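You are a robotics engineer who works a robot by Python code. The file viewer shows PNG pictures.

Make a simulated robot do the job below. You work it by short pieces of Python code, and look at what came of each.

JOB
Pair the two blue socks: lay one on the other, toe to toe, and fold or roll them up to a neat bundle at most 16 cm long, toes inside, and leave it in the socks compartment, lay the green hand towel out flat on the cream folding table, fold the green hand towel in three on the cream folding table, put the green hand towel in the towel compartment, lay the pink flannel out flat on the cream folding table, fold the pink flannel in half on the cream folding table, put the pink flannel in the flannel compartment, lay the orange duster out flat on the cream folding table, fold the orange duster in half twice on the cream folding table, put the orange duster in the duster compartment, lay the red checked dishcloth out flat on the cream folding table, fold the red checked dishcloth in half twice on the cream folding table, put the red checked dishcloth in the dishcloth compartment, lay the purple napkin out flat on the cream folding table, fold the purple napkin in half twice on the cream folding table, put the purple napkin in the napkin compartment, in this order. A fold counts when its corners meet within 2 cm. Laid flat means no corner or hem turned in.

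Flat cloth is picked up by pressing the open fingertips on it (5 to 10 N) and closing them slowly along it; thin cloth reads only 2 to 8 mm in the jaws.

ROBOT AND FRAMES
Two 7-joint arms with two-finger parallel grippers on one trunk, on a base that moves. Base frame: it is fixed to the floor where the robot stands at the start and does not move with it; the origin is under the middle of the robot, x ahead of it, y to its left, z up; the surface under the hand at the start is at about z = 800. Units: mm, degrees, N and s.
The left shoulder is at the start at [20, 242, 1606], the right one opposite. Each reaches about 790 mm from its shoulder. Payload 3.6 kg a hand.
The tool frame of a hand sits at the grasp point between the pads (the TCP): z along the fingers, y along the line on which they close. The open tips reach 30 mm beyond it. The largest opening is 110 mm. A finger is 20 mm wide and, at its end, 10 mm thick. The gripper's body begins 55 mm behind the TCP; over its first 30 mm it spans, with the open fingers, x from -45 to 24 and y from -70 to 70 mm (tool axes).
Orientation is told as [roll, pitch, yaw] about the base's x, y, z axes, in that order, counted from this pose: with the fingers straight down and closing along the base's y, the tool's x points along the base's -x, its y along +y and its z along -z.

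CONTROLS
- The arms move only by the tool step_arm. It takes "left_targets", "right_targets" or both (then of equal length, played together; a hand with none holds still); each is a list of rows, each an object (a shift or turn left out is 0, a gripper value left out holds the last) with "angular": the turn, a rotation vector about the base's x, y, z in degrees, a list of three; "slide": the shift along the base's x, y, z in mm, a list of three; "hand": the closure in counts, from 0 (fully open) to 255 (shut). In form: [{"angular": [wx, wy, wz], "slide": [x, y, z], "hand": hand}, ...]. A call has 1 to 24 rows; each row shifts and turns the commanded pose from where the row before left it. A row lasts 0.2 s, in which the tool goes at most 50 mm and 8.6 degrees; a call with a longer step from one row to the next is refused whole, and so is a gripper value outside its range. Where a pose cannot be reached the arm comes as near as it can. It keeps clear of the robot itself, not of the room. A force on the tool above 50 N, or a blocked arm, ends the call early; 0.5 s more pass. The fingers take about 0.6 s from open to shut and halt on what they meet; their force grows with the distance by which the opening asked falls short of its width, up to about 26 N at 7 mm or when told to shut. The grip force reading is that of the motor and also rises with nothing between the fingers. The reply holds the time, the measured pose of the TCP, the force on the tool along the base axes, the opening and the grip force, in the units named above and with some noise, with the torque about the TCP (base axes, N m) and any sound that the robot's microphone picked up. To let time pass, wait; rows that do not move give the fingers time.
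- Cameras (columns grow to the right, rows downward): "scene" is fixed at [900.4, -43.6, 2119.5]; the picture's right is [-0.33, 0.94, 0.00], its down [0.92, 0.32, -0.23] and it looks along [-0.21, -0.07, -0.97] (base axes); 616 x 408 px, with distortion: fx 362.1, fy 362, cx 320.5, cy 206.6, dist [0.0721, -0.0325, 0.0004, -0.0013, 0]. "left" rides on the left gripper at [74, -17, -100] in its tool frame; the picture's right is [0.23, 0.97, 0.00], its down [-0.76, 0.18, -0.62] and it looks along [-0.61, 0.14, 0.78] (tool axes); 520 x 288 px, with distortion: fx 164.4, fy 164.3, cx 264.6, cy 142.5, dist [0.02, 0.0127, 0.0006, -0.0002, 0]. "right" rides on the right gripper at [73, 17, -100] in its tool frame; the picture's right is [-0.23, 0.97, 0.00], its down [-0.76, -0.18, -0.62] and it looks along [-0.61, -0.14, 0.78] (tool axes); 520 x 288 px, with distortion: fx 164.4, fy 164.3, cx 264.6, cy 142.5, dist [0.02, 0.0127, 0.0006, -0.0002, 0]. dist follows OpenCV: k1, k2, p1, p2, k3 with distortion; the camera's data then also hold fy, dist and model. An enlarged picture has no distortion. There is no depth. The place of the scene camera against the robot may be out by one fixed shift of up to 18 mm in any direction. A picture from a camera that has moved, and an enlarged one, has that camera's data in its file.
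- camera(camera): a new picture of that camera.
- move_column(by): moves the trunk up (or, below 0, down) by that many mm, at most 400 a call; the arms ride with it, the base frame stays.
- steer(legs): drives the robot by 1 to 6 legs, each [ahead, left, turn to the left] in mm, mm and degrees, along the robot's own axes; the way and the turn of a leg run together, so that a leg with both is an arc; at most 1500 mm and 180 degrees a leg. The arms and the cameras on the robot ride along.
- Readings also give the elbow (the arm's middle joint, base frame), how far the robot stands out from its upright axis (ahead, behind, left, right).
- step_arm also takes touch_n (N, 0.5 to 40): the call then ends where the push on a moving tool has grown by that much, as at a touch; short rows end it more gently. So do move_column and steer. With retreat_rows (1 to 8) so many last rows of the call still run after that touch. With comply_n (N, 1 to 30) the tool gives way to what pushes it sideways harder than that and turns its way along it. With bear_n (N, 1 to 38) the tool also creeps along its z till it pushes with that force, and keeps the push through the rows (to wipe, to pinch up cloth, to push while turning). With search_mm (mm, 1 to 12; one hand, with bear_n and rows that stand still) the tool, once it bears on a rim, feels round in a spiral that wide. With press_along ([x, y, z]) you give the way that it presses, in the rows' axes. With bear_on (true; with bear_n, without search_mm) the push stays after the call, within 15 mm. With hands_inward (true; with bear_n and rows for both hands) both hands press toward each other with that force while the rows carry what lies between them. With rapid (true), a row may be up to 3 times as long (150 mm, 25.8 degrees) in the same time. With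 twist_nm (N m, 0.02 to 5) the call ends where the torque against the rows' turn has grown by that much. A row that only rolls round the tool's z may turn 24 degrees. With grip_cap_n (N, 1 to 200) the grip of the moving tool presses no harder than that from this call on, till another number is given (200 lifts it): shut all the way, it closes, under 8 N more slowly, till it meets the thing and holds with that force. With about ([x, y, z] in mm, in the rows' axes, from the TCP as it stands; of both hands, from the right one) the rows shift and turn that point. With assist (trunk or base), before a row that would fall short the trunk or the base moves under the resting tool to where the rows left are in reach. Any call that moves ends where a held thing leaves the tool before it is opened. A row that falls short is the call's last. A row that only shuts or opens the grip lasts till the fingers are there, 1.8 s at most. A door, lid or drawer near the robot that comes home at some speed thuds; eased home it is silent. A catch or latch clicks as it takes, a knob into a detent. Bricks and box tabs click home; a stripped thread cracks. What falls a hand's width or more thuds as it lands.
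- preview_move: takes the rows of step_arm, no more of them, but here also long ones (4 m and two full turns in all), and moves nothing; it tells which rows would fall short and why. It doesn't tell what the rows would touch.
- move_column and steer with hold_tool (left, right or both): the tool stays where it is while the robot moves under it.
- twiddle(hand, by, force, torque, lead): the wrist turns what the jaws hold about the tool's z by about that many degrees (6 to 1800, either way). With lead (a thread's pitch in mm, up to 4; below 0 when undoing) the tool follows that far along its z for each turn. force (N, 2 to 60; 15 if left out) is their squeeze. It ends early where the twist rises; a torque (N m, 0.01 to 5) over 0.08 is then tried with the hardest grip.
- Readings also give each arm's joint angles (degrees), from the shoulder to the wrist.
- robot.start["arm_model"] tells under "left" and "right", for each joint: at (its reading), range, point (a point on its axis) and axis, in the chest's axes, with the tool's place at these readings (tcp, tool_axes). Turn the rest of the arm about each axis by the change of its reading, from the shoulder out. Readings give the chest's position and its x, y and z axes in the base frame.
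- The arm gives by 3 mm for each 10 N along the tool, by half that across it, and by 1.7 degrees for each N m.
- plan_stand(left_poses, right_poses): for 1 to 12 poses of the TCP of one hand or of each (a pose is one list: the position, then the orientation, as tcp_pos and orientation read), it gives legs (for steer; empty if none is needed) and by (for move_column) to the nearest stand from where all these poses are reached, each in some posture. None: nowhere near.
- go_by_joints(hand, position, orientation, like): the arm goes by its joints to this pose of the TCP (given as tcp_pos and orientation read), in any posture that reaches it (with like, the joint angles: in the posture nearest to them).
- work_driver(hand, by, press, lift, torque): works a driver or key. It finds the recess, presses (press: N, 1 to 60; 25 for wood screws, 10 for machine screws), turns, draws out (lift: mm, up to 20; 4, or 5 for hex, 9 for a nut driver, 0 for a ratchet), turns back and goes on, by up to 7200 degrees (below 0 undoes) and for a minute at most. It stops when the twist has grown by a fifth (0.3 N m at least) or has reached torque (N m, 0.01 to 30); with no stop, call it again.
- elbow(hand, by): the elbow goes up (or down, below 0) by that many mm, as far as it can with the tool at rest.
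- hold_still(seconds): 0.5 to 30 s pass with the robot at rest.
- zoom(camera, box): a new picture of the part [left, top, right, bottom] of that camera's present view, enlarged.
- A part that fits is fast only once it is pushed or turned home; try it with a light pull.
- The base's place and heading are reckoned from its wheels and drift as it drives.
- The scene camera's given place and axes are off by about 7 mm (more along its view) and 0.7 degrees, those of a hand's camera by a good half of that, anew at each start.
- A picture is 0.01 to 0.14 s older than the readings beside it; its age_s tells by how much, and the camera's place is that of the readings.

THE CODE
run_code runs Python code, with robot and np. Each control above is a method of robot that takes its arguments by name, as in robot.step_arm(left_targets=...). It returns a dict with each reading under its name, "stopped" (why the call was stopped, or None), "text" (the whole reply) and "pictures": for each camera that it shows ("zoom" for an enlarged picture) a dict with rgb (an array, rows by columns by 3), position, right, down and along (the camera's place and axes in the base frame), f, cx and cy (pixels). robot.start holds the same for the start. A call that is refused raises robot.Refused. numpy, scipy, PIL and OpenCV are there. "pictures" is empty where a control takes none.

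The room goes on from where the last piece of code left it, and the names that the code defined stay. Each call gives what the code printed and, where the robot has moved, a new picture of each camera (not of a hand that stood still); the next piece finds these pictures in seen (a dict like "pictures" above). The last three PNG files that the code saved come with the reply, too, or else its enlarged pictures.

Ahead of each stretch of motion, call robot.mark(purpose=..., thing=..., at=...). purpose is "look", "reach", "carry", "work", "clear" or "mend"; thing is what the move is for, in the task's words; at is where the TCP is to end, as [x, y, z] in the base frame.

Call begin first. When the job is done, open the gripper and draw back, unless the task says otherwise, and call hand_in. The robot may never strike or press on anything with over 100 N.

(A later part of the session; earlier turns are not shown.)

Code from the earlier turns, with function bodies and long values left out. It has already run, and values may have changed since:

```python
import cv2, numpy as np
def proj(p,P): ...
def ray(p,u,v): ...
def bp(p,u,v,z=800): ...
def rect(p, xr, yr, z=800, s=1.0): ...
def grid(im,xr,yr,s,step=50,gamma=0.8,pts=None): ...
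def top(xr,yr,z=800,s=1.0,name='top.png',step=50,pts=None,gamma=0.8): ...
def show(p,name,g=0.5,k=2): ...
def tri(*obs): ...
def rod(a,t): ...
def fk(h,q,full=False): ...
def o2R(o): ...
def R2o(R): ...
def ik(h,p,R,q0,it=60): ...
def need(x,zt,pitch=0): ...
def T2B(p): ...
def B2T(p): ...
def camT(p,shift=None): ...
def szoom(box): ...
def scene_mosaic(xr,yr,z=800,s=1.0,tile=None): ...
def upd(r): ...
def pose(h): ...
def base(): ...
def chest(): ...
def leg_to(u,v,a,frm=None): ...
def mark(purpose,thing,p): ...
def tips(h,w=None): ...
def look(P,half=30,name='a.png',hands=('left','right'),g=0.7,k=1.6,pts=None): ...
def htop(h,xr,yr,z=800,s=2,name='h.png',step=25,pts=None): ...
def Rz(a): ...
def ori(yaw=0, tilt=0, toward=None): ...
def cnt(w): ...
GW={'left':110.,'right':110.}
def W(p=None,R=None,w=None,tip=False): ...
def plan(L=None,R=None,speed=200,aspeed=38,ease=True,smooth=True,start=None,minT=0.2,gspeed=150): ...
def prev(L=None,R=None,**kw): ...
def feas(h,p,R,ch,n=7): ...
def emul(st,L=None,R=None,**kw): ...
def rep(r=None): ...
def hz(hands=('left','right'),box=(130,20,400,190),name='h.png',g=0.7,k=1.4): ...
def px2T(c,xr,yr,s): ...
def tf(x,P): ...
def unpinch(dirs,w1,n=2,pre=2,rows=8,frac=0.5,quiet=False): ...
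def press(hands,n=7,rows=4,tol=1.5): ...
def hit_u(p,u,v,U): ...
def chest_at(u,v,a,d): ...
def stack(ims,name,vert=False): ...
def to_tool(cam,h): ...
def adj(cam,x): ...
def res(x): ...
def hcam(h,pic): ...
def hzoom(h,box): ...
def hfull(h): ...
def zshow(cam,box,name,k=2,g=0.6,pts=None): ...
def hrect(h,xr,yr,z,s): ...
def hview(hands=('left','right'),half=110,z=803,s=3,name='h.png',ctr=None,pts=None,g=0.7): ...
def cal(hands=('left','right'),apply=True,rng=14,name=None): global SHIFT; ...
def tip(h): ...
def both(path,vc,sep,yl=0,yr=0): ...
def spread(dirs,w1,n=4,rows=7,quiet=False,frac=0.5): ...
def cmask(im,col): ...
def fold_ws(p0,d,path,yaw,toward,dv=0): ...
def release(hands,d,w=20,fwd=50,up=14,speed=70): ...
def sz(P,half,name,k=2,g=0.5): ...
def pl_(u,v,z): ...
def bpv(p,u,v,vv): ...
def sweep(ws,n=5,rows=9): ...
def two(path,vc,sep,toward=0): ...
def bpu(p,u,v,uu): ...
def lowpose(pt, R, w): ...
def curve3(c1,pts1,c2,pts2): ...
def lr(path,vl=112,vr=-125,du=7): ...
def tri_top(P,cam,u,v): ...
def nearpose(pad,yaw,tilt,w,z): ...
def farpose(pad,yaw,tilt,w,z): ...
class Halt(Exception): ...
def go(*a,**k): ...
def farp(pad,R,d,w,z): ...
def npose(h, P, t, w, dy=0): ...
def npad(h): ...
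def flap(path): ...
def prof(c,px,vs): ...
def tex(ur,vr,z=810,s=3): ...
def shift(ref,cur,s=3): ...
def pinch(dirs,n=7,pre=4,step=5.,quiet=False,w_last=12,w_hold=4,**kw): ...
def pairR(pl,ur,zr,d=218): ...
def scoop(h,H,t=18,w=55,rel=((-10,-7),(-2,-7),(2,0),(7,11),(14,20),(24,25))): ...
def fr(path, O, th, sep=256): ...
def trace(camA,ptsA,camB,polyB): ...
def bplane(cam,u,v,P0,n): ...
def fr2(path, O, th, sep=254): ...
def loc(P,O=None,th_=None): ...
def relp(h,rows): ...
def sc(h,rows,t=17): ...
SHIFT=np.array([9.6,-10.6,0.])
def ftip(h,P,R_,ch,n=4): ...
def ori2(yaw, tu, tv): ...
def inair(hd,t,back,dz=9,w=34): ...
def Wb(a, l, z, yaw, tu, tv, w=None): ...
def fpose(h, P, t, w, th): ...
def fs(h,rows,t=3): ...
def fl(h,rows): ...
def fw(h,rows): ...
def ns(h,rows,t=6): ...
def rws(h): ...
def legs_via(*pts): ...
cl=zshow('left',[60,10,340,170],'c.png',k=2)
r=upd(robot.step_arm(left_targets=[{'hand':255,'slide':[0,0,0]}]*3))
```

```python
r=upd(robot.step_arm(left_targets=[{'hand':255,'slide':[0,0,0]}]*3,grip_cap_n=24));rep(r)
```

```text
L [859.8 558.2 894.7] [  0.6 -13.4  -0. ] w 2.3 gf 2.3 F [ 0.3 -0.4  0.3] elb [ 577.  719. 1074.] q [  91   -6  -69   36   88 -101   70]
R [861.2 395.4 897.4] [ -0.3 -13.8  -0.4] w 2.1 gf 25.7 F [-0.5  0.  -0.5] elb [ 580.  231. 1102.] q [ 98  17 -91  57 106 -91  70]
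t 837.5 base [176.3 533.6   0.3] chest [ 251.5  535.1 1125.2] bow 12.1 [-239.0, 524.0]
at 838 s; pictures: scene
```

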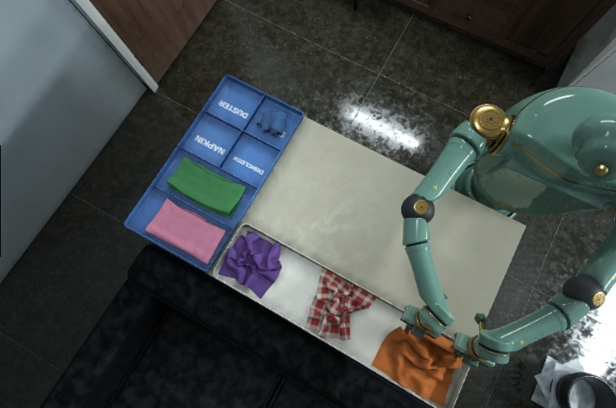

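```python
def pair(path,vc,sep):
    return [W([u,vc+sep/2,z],ori(0,t),tip=True) for u,z,t in path],[W([u,vc-sep/2,z],ori(0,t),tip=True) for u,z,t in path]
for t in (14,20,26,32,40):
    L,R=pair([(872,930,14+(t-14)*.3),(876,1020,14+(t-14)*.7),(872,1115,t)],476,156)
    print(t,prev(L,R)[1][:260])
```

```text
14 left hand would fall short: row 6, 7 (row 6: the arm is stretched; short by 36.0 mm and 0.0 degrees; no clear posture reaches the last pose from here; it does with the base 100.0 mm ahead and 0.0 to the left; it does with the tool turned by [-5.0, -30.0, 0.0] 
20 every row is in reach
26 every row is in reach
32 every row is in reach
40 every row is in reach
at 838 s; pictures: scene
```

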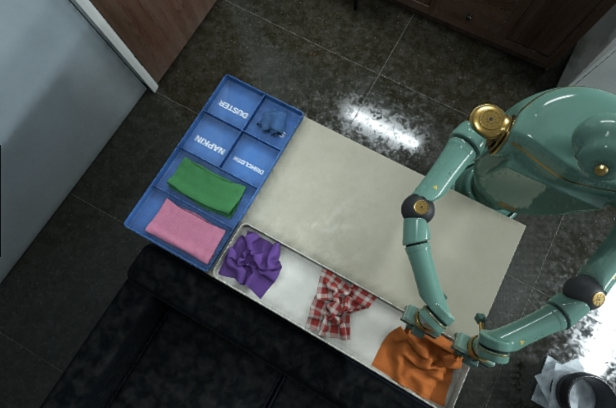

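```python
mark('carry','orange duster',[860,476,1140])
L,R=pair([(872,930,16),(876,1020,20),(870,1115,23)],476,157)
try:
    go(L,R,speed=130,opts={'grip_cap_n':200})
except Halt as ex: print('halt',ex)
cl=zshow('left',[0,0,520,288],'c.png',k=2)
sz([870,476,980],60,'a.png');
```

```text
L [ 860.2  554.4 1142.7] [ -0.1 -23.2   0. ] w 2.3 gf 2.9 F [0.9 0.9 0.1] elb [ 565.  701. 1199.] q [ 114   -9  -58   33   97 -120   77]
R [ 856.2  397.  1142.4] [  0.2 -23.2   0.1] w 2.1 gf 26.0 F [-0.9 -0.2 -0.4] elb [ 561.  233. 1222.] q [ 121   16  -85   56  120 -110   76]
t 840.2 base [176.3 533.6   0.3] chest [ 250.6  532.6 1124.8] bow 12.0 [-239.0, 524.0]
at 841 s; pictures: scene, right, left, c.png, a.png
```

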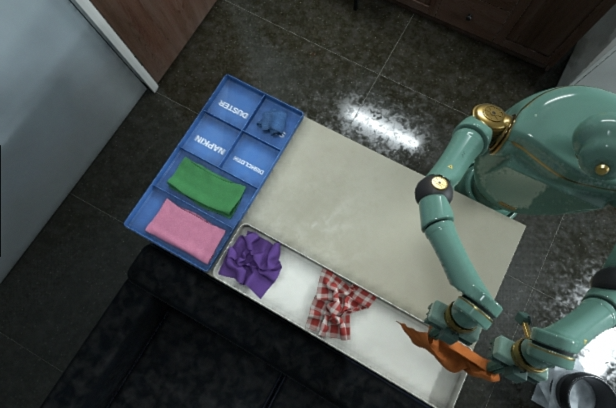

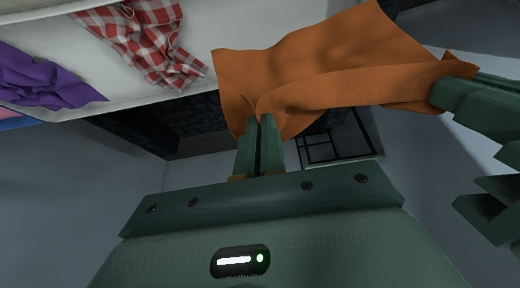

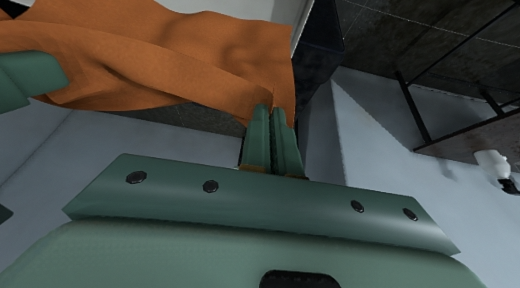

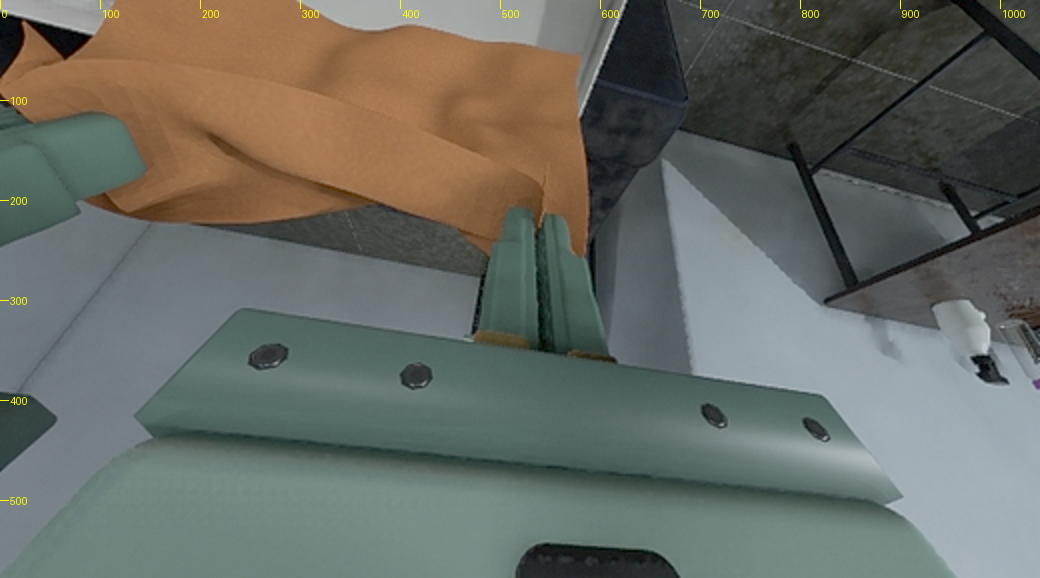

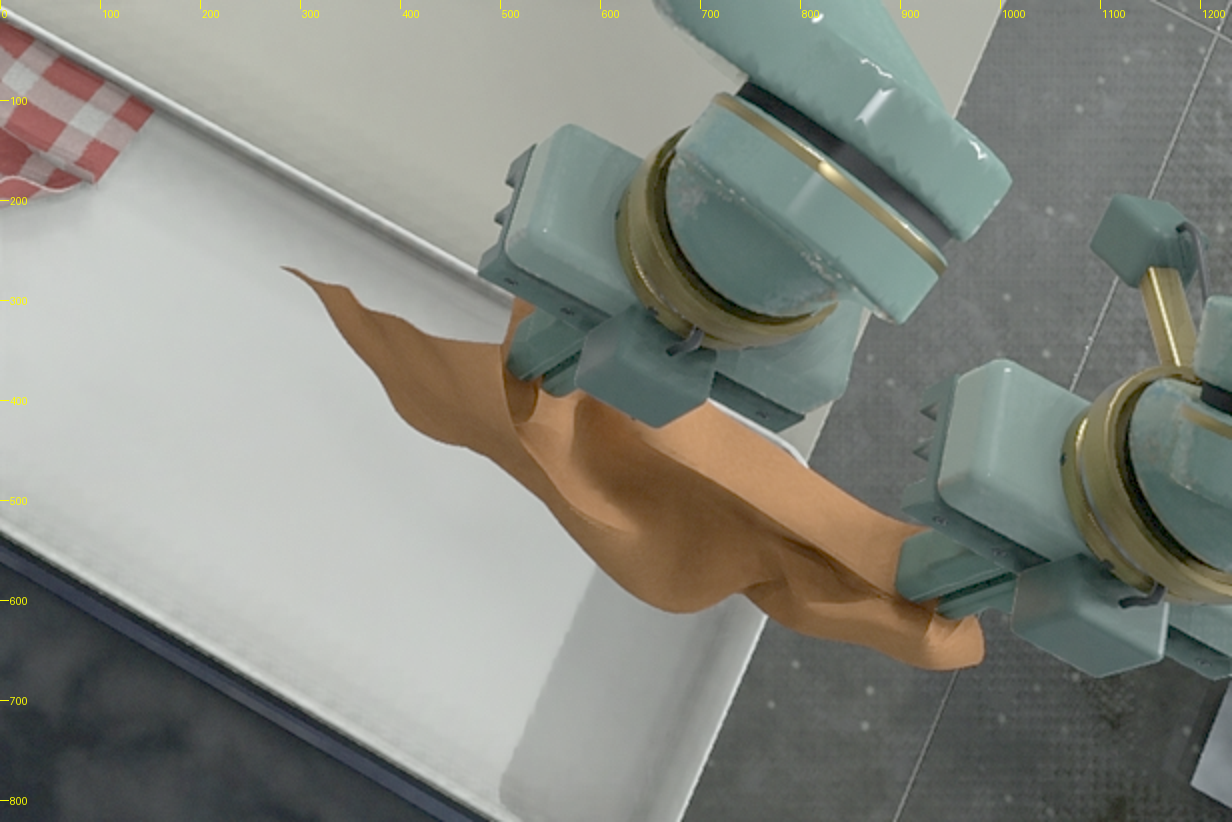

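```python
cs=sz([870,476,980],60,None)
cr=zshow('right',[0,0,520,288],None,k=2)
print(tri((cs,283,267),(cr,424,99)))
print(legs_via((90,340,0),(60,0,0)))
```

```text
(array([883. , 329.8, 948.2]), array([0.4, 0.4]))
[[-86.83224864787476, -193.3769077663817, -0.29999999999999893], [-30.0, -340.0, 0.0]]
at 841 s; pictures: 2374_zoom.png, 2375_zoom.png
```

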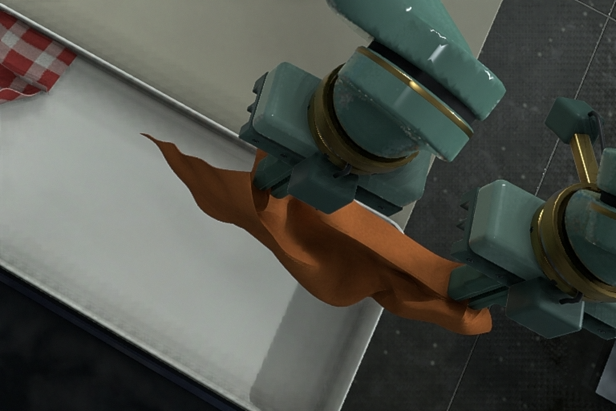

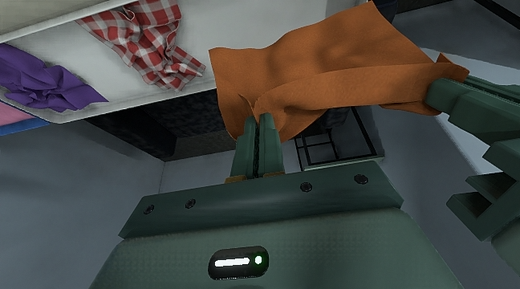

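```python
mark('carry','orange duster',[744,-30,1142])
r=upd(robot.steer(legs=legs_via((90,340,0),(60,30,0))));rep(r)
print(tip('left'),tip('right'))
sz([760,-30,1000],60,'a.png');
```

```text
L [ 742.    47.9 1143.5] [ -0.1 -23.2   0. ] w 2.3 gf 2.0 F [ 0.4 -0.  -0.1] elb [ 449.  200. 1201.] q [ 114   -9  -58   33   97 -120   77]
R [ 740.1 -108.3 1142.9] [  0.2 -23.2   0.1] w 2.1 gf 26.0 F [-0.1  0.1  0.5] elb [ 444. -270. 1225.] q [ 121   16  -85   56  120 -110   75]
t 845.4 base [59.3 32.4  0.1] chest [ 134.2   27.3 1127.3] bow 12.0 [-240.0, 524.0]
[ 753.8   47.9 1115.9] [ 752.  -108.2 1115.3]
at 846 s; pictures: scene, right, left, a.png
```

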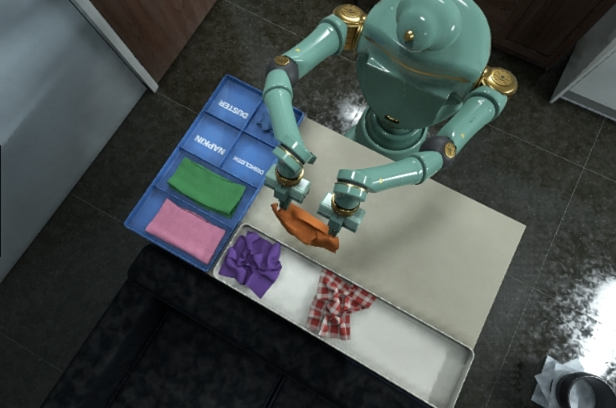

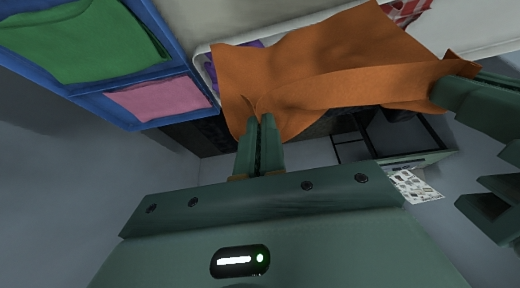

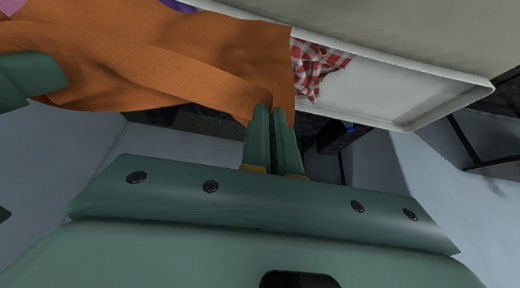

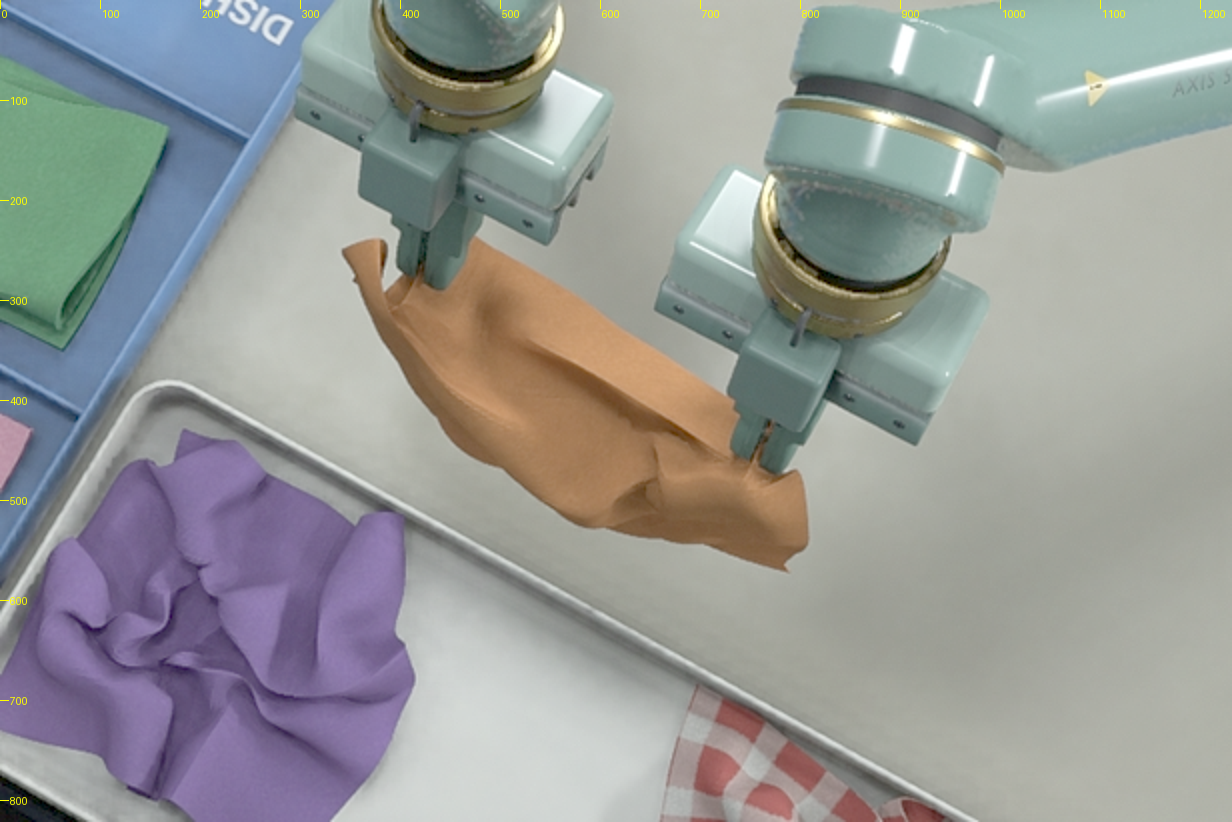

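```python
SHIFT=np.array([9.6,-10.6]+list(np.array(SHIFT)[2:]))
cs=sz([760,-30,1000],60,None)
cr=zshow('right',[130,0,400,150],'b.png',k=2)
cl=zshow('left',[100,0,370,150],'c.png',k=2)
cs2=dict(cs)
print(SHIFT)
```

```text
[  9.6 -10.6   0. ]
at 846 s; pictures: b.png, c.png
```

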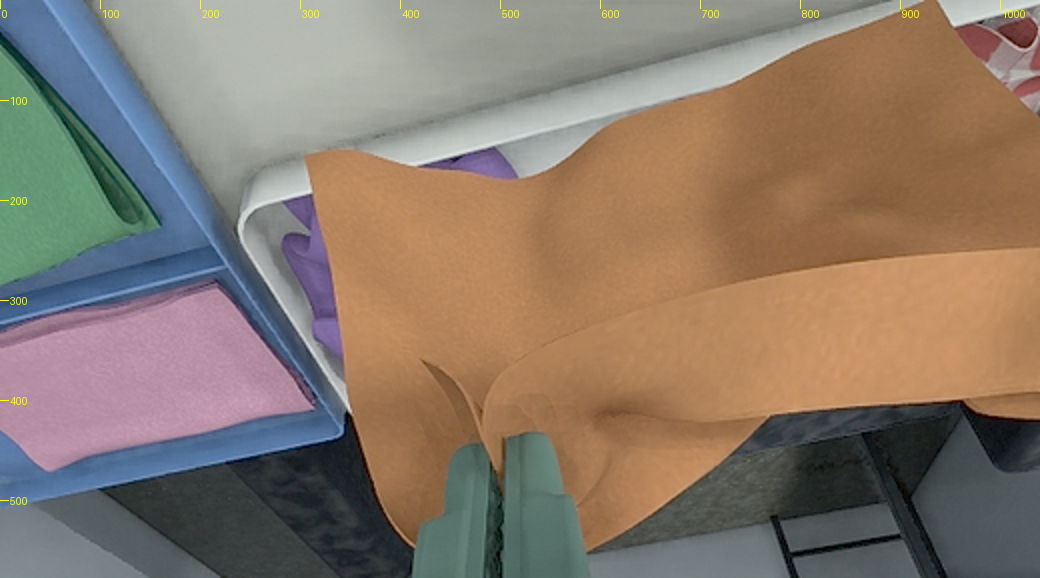

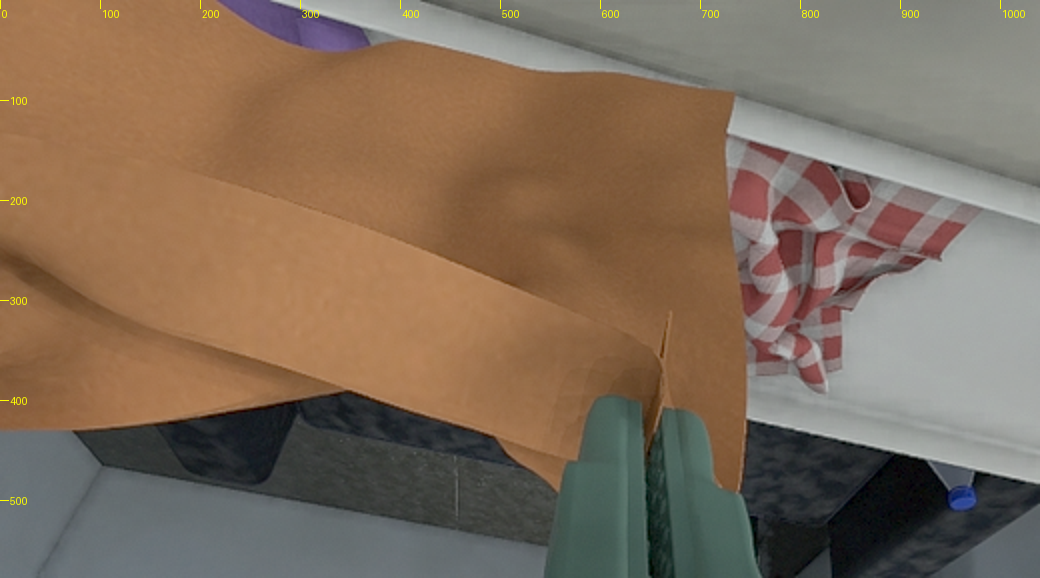

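```python
print(tri((cl,735,92),(cr,936,0)),tri((cl,735,92),(cs,790,572)))
path=[(760,1050,24),(752,1012,24),(725,985,22),(650,942,16),(575,890,10),(510,845,4),(468,816,0)]
L,R=pair(path,0,157)
print(prev(L,R)[1][:300])
```

```text
(array([782.1,  79. , 902.6]), array([2.3, 2.3])) (array([777.3,  76.1, 909.1]), array([2.2, 2.2]))
every row is in reach
at 846 s; pictures: scene
```

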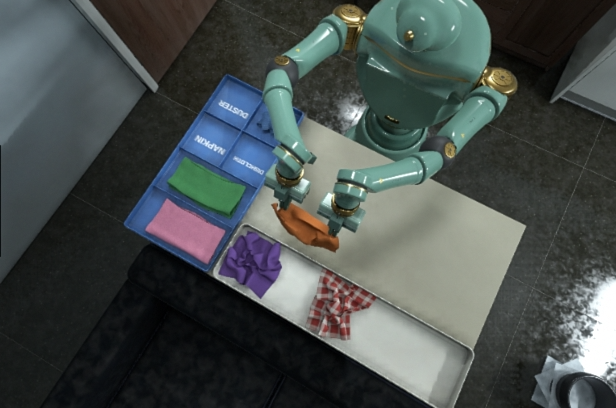

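```python
mark('work','orange duster',[468,0,846])
path=[(748,1052,22),(728,1017,20),(688,985,17),(628,936,13),(568,888,8),(510,845,3),(468,816,0)]
L,R=pair(path,0,157)
try: go(L,R,speed=150)
except Halt as ex: print('halt',ex)
top((380,830),(-220,220),802,2.0,'a.png');
```

```text
L [466.3  81.1 845.2] [ 0.1 -0.2 -0. ] w 2.3 gf 2.6 F [ 0.6 -0.1 -0.3] elb [ 427.  365. 1006.] q [  78   23  -81  114  111 -122  130]
R [466.3 -78.4 845.1] [0.1 0.1 0.1] w 2.1 gf 25.4 F [ 0.1 -0.3  0.3] elb [ 430. -359. 1096.] q [  98   33 -103  120  108  -94  116]
t 849.8 base [59.4 32.7  0.1] chest [ 134.1   27.9 1126.1] bow 12.0 [-240.0, 524.0]
at 850 s; pictures: scene, right, left, a.png
```

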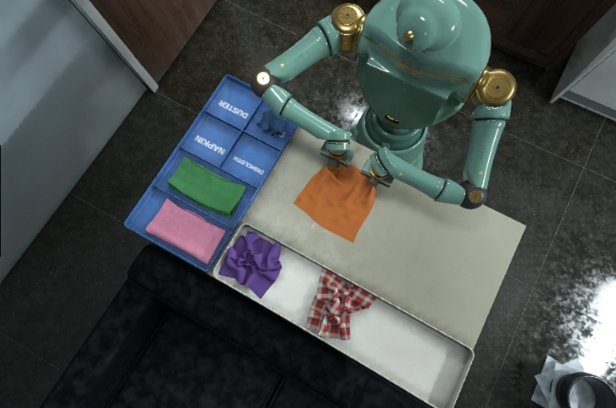

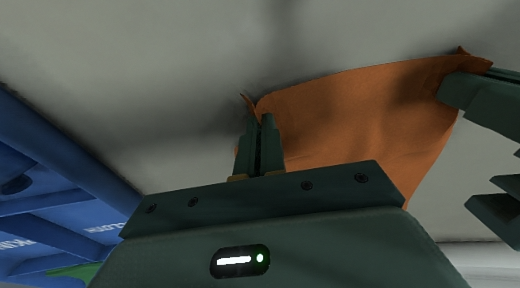

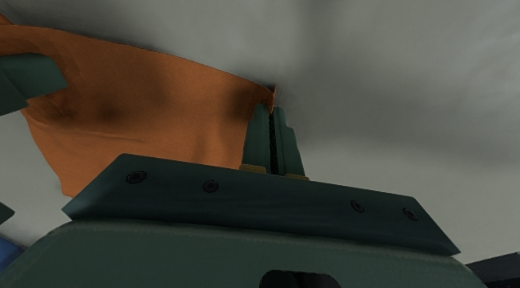

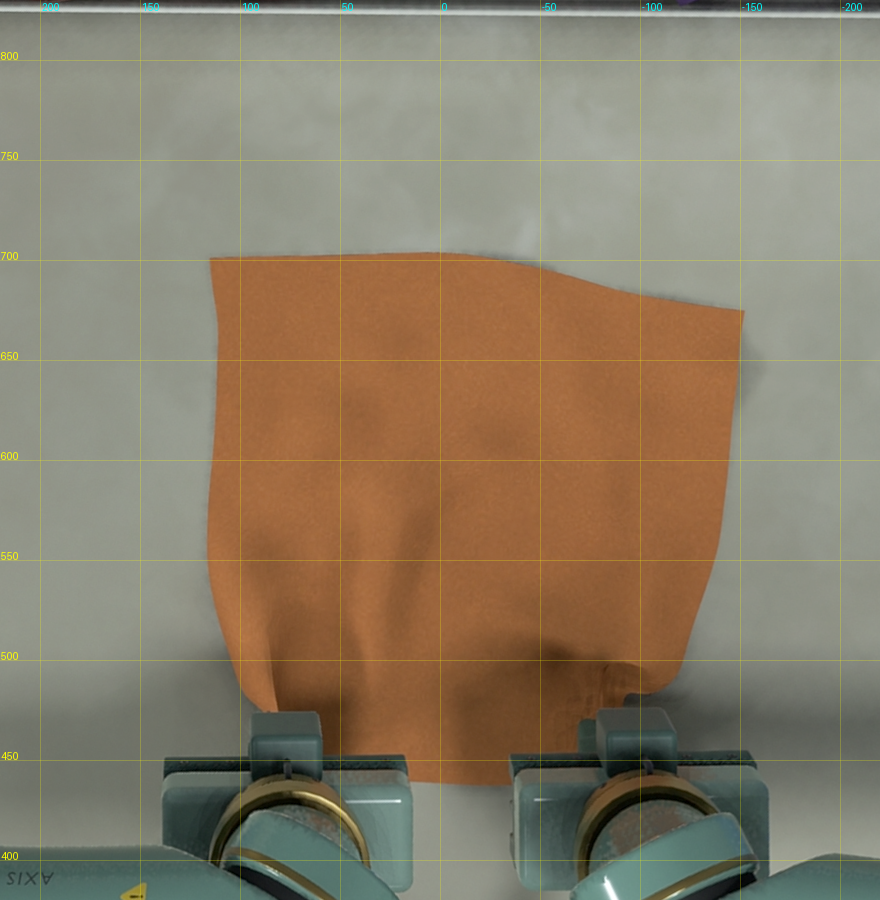

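```python
cr=zshow('right',[200,60,320,140],'b.png',k=2)
cl=zshow('left',[210,60,330,140],'c.png',k=2)
cr2=zshow('right',[410,25,520,100],'a.png',k=2)
```

```text
at 850 s; pictures: b.png, c.png, a.png
```

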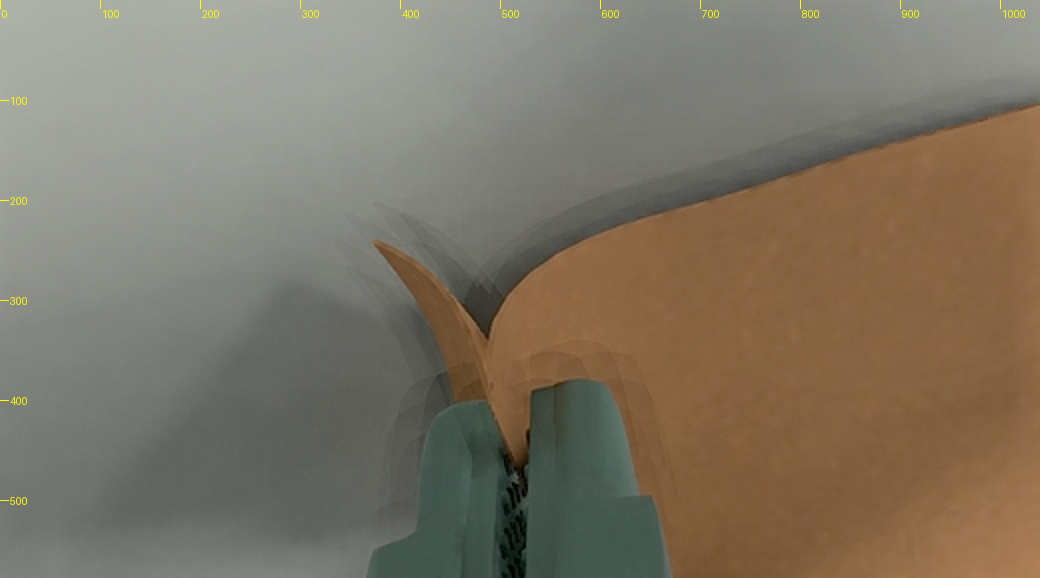

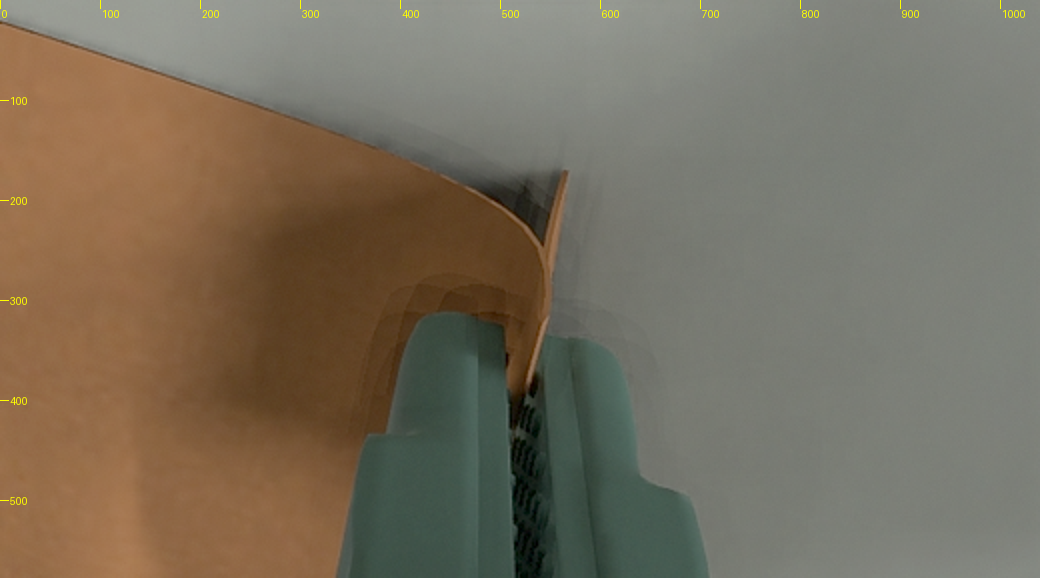

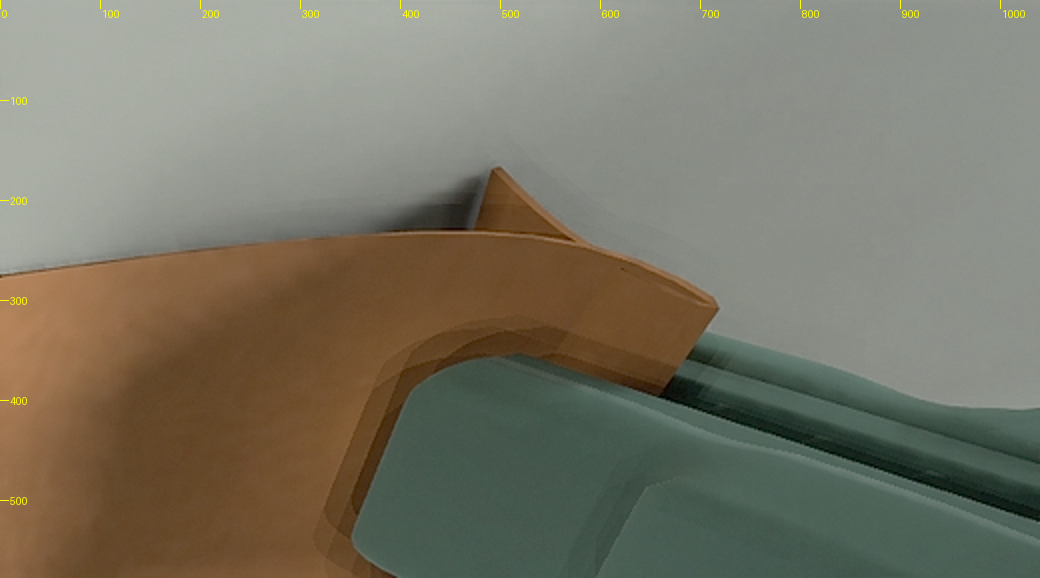

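```python
mark('work','orange duster',[466,0,833])
go([W([466,73,805],ori(0,0),tip=True)],[W([466,-80,805],ori(0,0),tip=True)],speed=40,quiet=True)
press(['left','right'],n=4,rows=3)
print(tip('left'),tip('right'))
spread({'left':[0,1,0],'right':[0,-1,0]},46,n=4,rows=7,frac=0.55)
top((380,830),(-220,220),802,2.0,'a.png')
cr=zshow('right',[160,40,360,160],'b.png',k=2)
cl=zshow('left',[170,40,370,160],'c.png',k=2)
```

```text
[467.8  72.5 801.2] [466.3 -79.8 804.6]
L [466.8  96.3 830.9] [-0.4  0.3 -0.1] w 45.4 gf 0.1 F [ 0.2 -0.8  4.7] elb [415. 380. 997.] q [  76   26  -81  115  108 -120  126]
R [ 467.5 -103.4  831.4] [ 0.1 -0.2  0.1] w 46.4 gf 0.0 F [-0.3  1.8  3.7] elb [ 414. -377. 1089.] q [  96   38 -104  121  105  -93  113]
t 854.8 base [59.3 32.7  0.1] chest [ 133.7   27.9 1126.1] bow 12.0 [-240.0, 524.0]
at 855 s; pictures: scene, right, left, a.png, b.png, c.png
```

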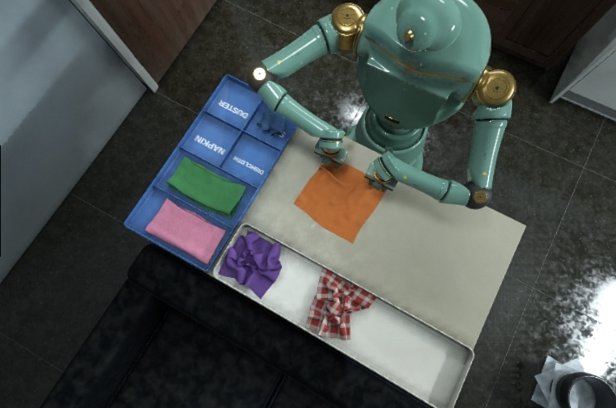

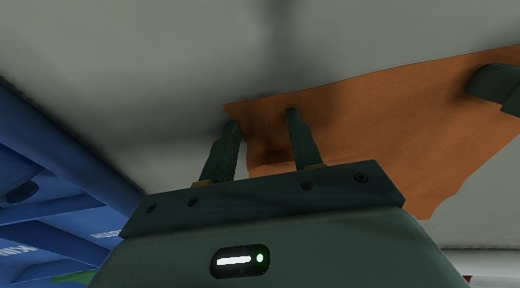

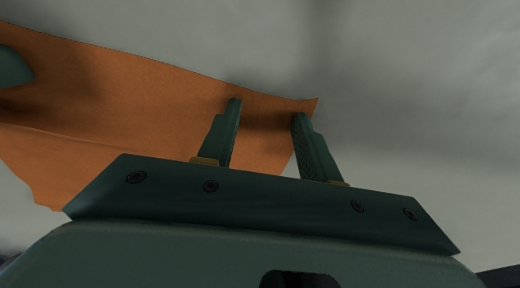

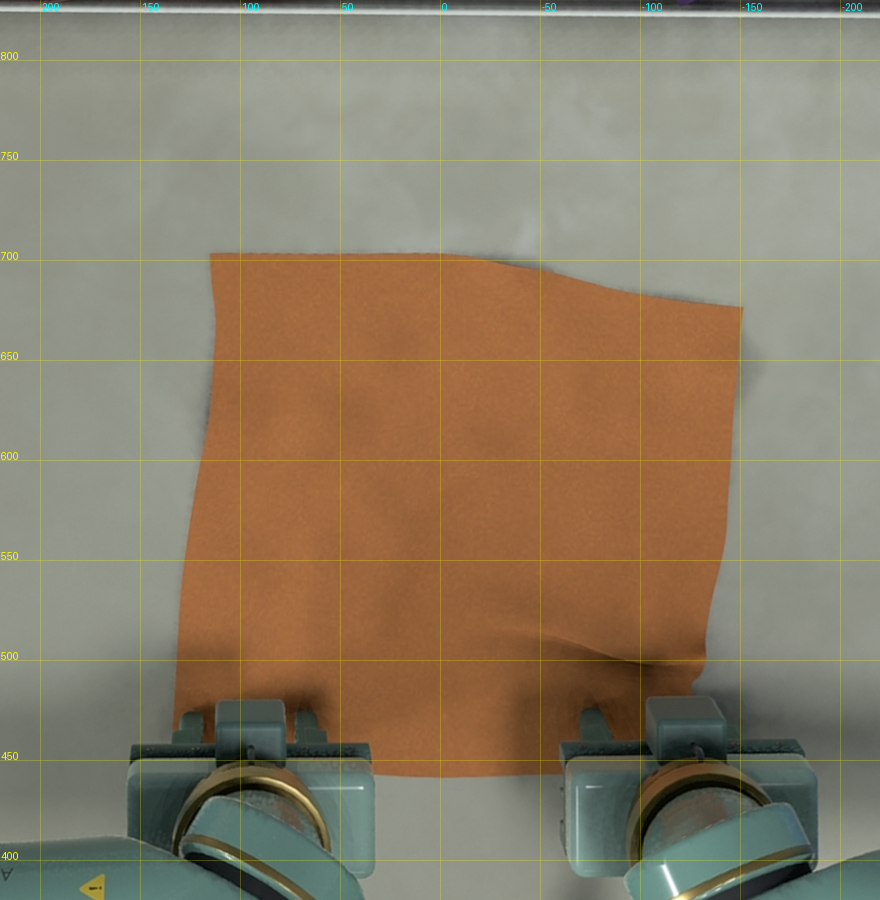

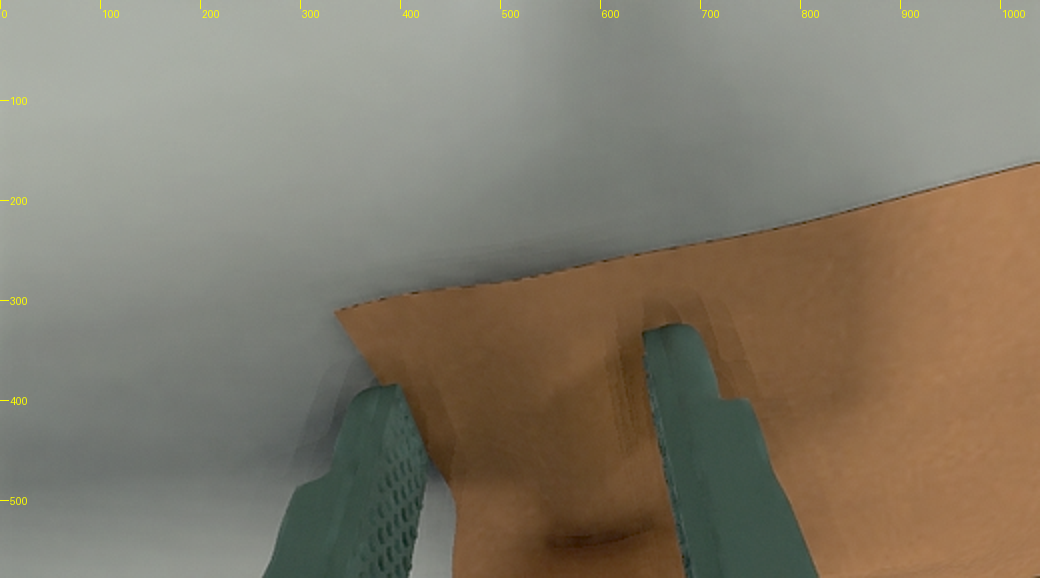

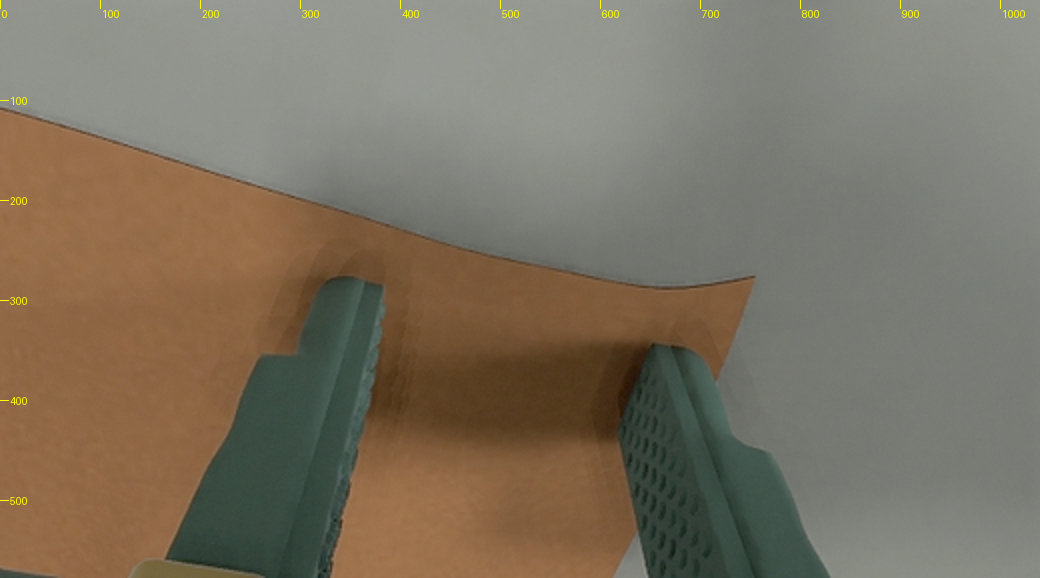

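```python
mark('work','orange duster',[444,-100,832])
p=tip('right');R_=pose('right')[1]
go(None,[W([p[0]-24,p[1]+1,p[2]],Rz(-4)@R_,tip=True)],speed=40,opts={'bear_n':4})
top((380,830),(-220,220),802,2.0,'a.png');
```

```text
L [466.7  96.4 830.9] [-0.3  0.2 -0.2] w 45.4 gf 0.0 F [ 0.3 -1.   3.7] elb [415. 380. 997.] q [  76   26  -81  115  108 -120  126]
R [ 443.5 -102.4  830.9] [-0.1  0.  -4. ] w 46.4 gf 0.4 F [ 1.7 -0.2  4.7] elb [ 413. -381. 1090.] q [  97   38 -105  126  103  -93  122]
t 856.2 base [59.4 32.7  0.1] chest [ 133.8   27.7 1126.1] bow 12.0 [-240.0, 524.0]
at 856 s; pictures: scene, right, a.png
```

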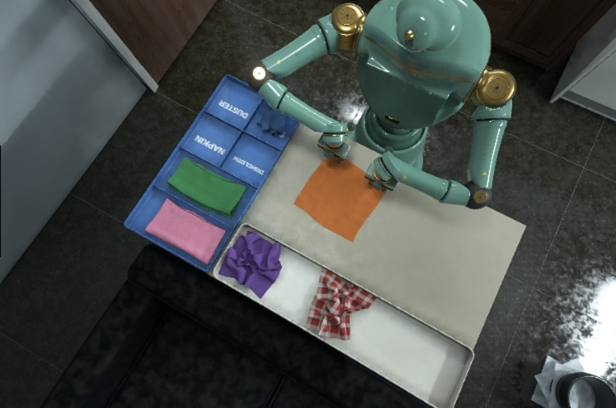

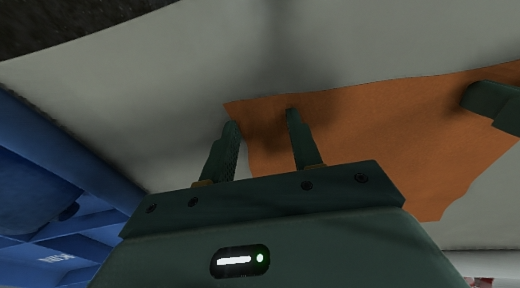

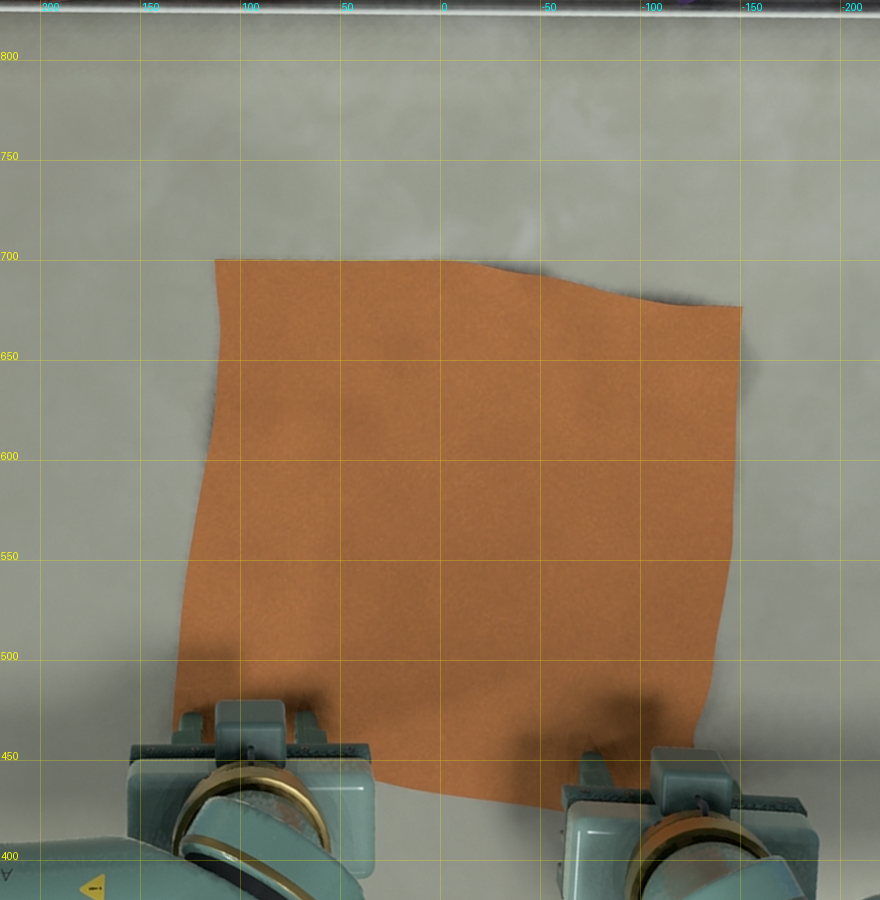

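```python
cr=zshow('right',[160,40,360,160],'b.png',k=2)
cl=zshow('left',[170,40,370,160],'c.png',k=2)
th=-5.;e=np.array([np.cos(np.radians(th)),np.sin(np.radians(th)),0]);n=np.array([-e[1],e[0],0])
HH={'left':np.array([700,98,0.]),'right':np.array([677,-135,0.])}
pl,pr=tip('left'),tip('right')
L=[W(pl+[0,0,22],ori(0,0),tip=True),W([560,105,872],ori(-45,0),54,tip=True)]+fs('left',[(-8,850,56,4)])
R=[W(pr+[0,0,22],ori(-4,0),tip=True),W([540,-125,872],ori(42,0),54,tip=True)]+fs('right',[(-8,850,56,4)])
print(prev(L,R)[1][:300])
print(prev(L+fs('left',[(-5,802,56,7),(21,823,40,7)]),R+fs('right',[(-5,802,56,7),(21,823,40,7)]))[1][:300])
```

```text
every row is in reach
every row is in reach
at 856 s; pictures: scene, b.png, c.png
```

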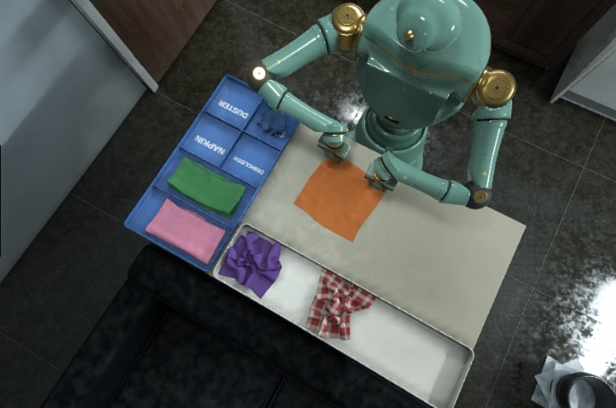

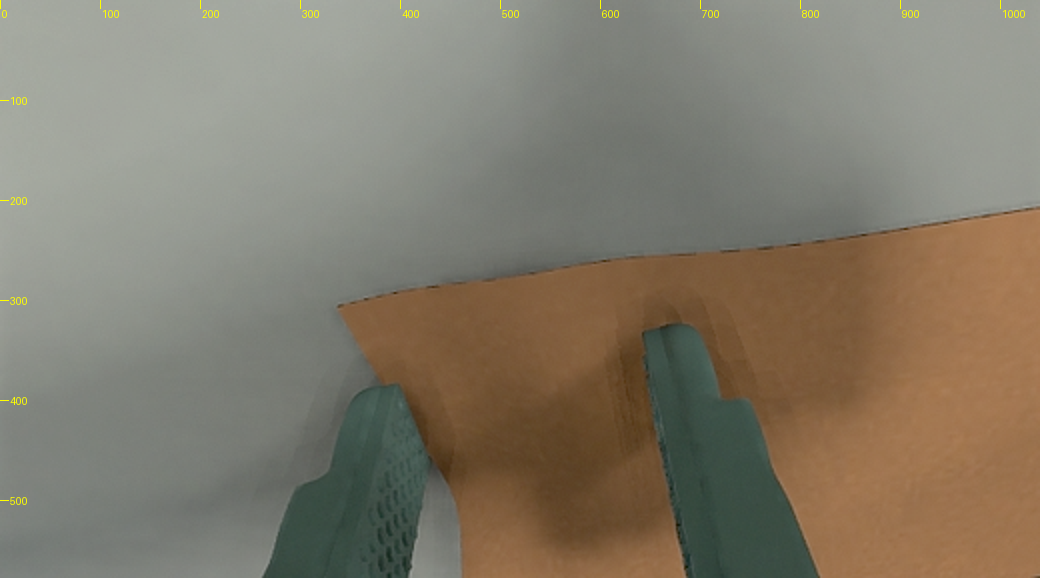

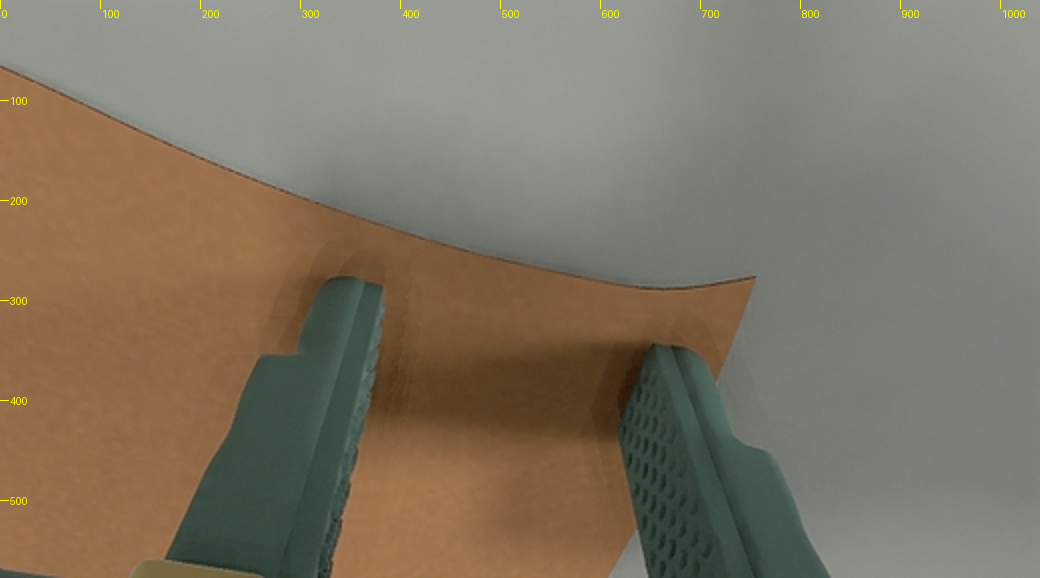

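```python
print(bp(cr,338,305,802),bp(cl,755,276,802))
mark('reach','orange duster',[680,98,882])
go(L,R,speed=200)
upd(robot.hold_still(seconds=1.2))
top((380,830),(-220,220),802,2.0,'a.png')
cr=zshow('right',[60,0,460,230],'b.png',k=2)
cl=zshow('left',[70,0,470,230],'c.png',k=2)
```

```text
[ 412.7 -130.4  802. ] [441.3 131.  802. ]
L [682.5 100.7 880.6] [ -3.9   0.  -94.9] w 55.3 gf 0.0 F [ 0.4 -1.  -0.2] elb [ 450.  250. 1031.] q [  82    0  -50   48   99 -133   -9]
R [ 659.7 -132.4  881.5] [ 4.3  0.1 85.3] w 56.3 gf 0.1 F [-0.6 -0.1  0.4] elb [ 447. -315. 1075.] q [  92   24  -83   68  121 -113   -4]
t 859.7 base [59.3 32.7  0.1] chest [ 135.2   29.2 1125.6] bow 12.0 [-240.0, 524.0]
at 861 s; pictures: scene, right, left, a.png, b.png, c.png
```

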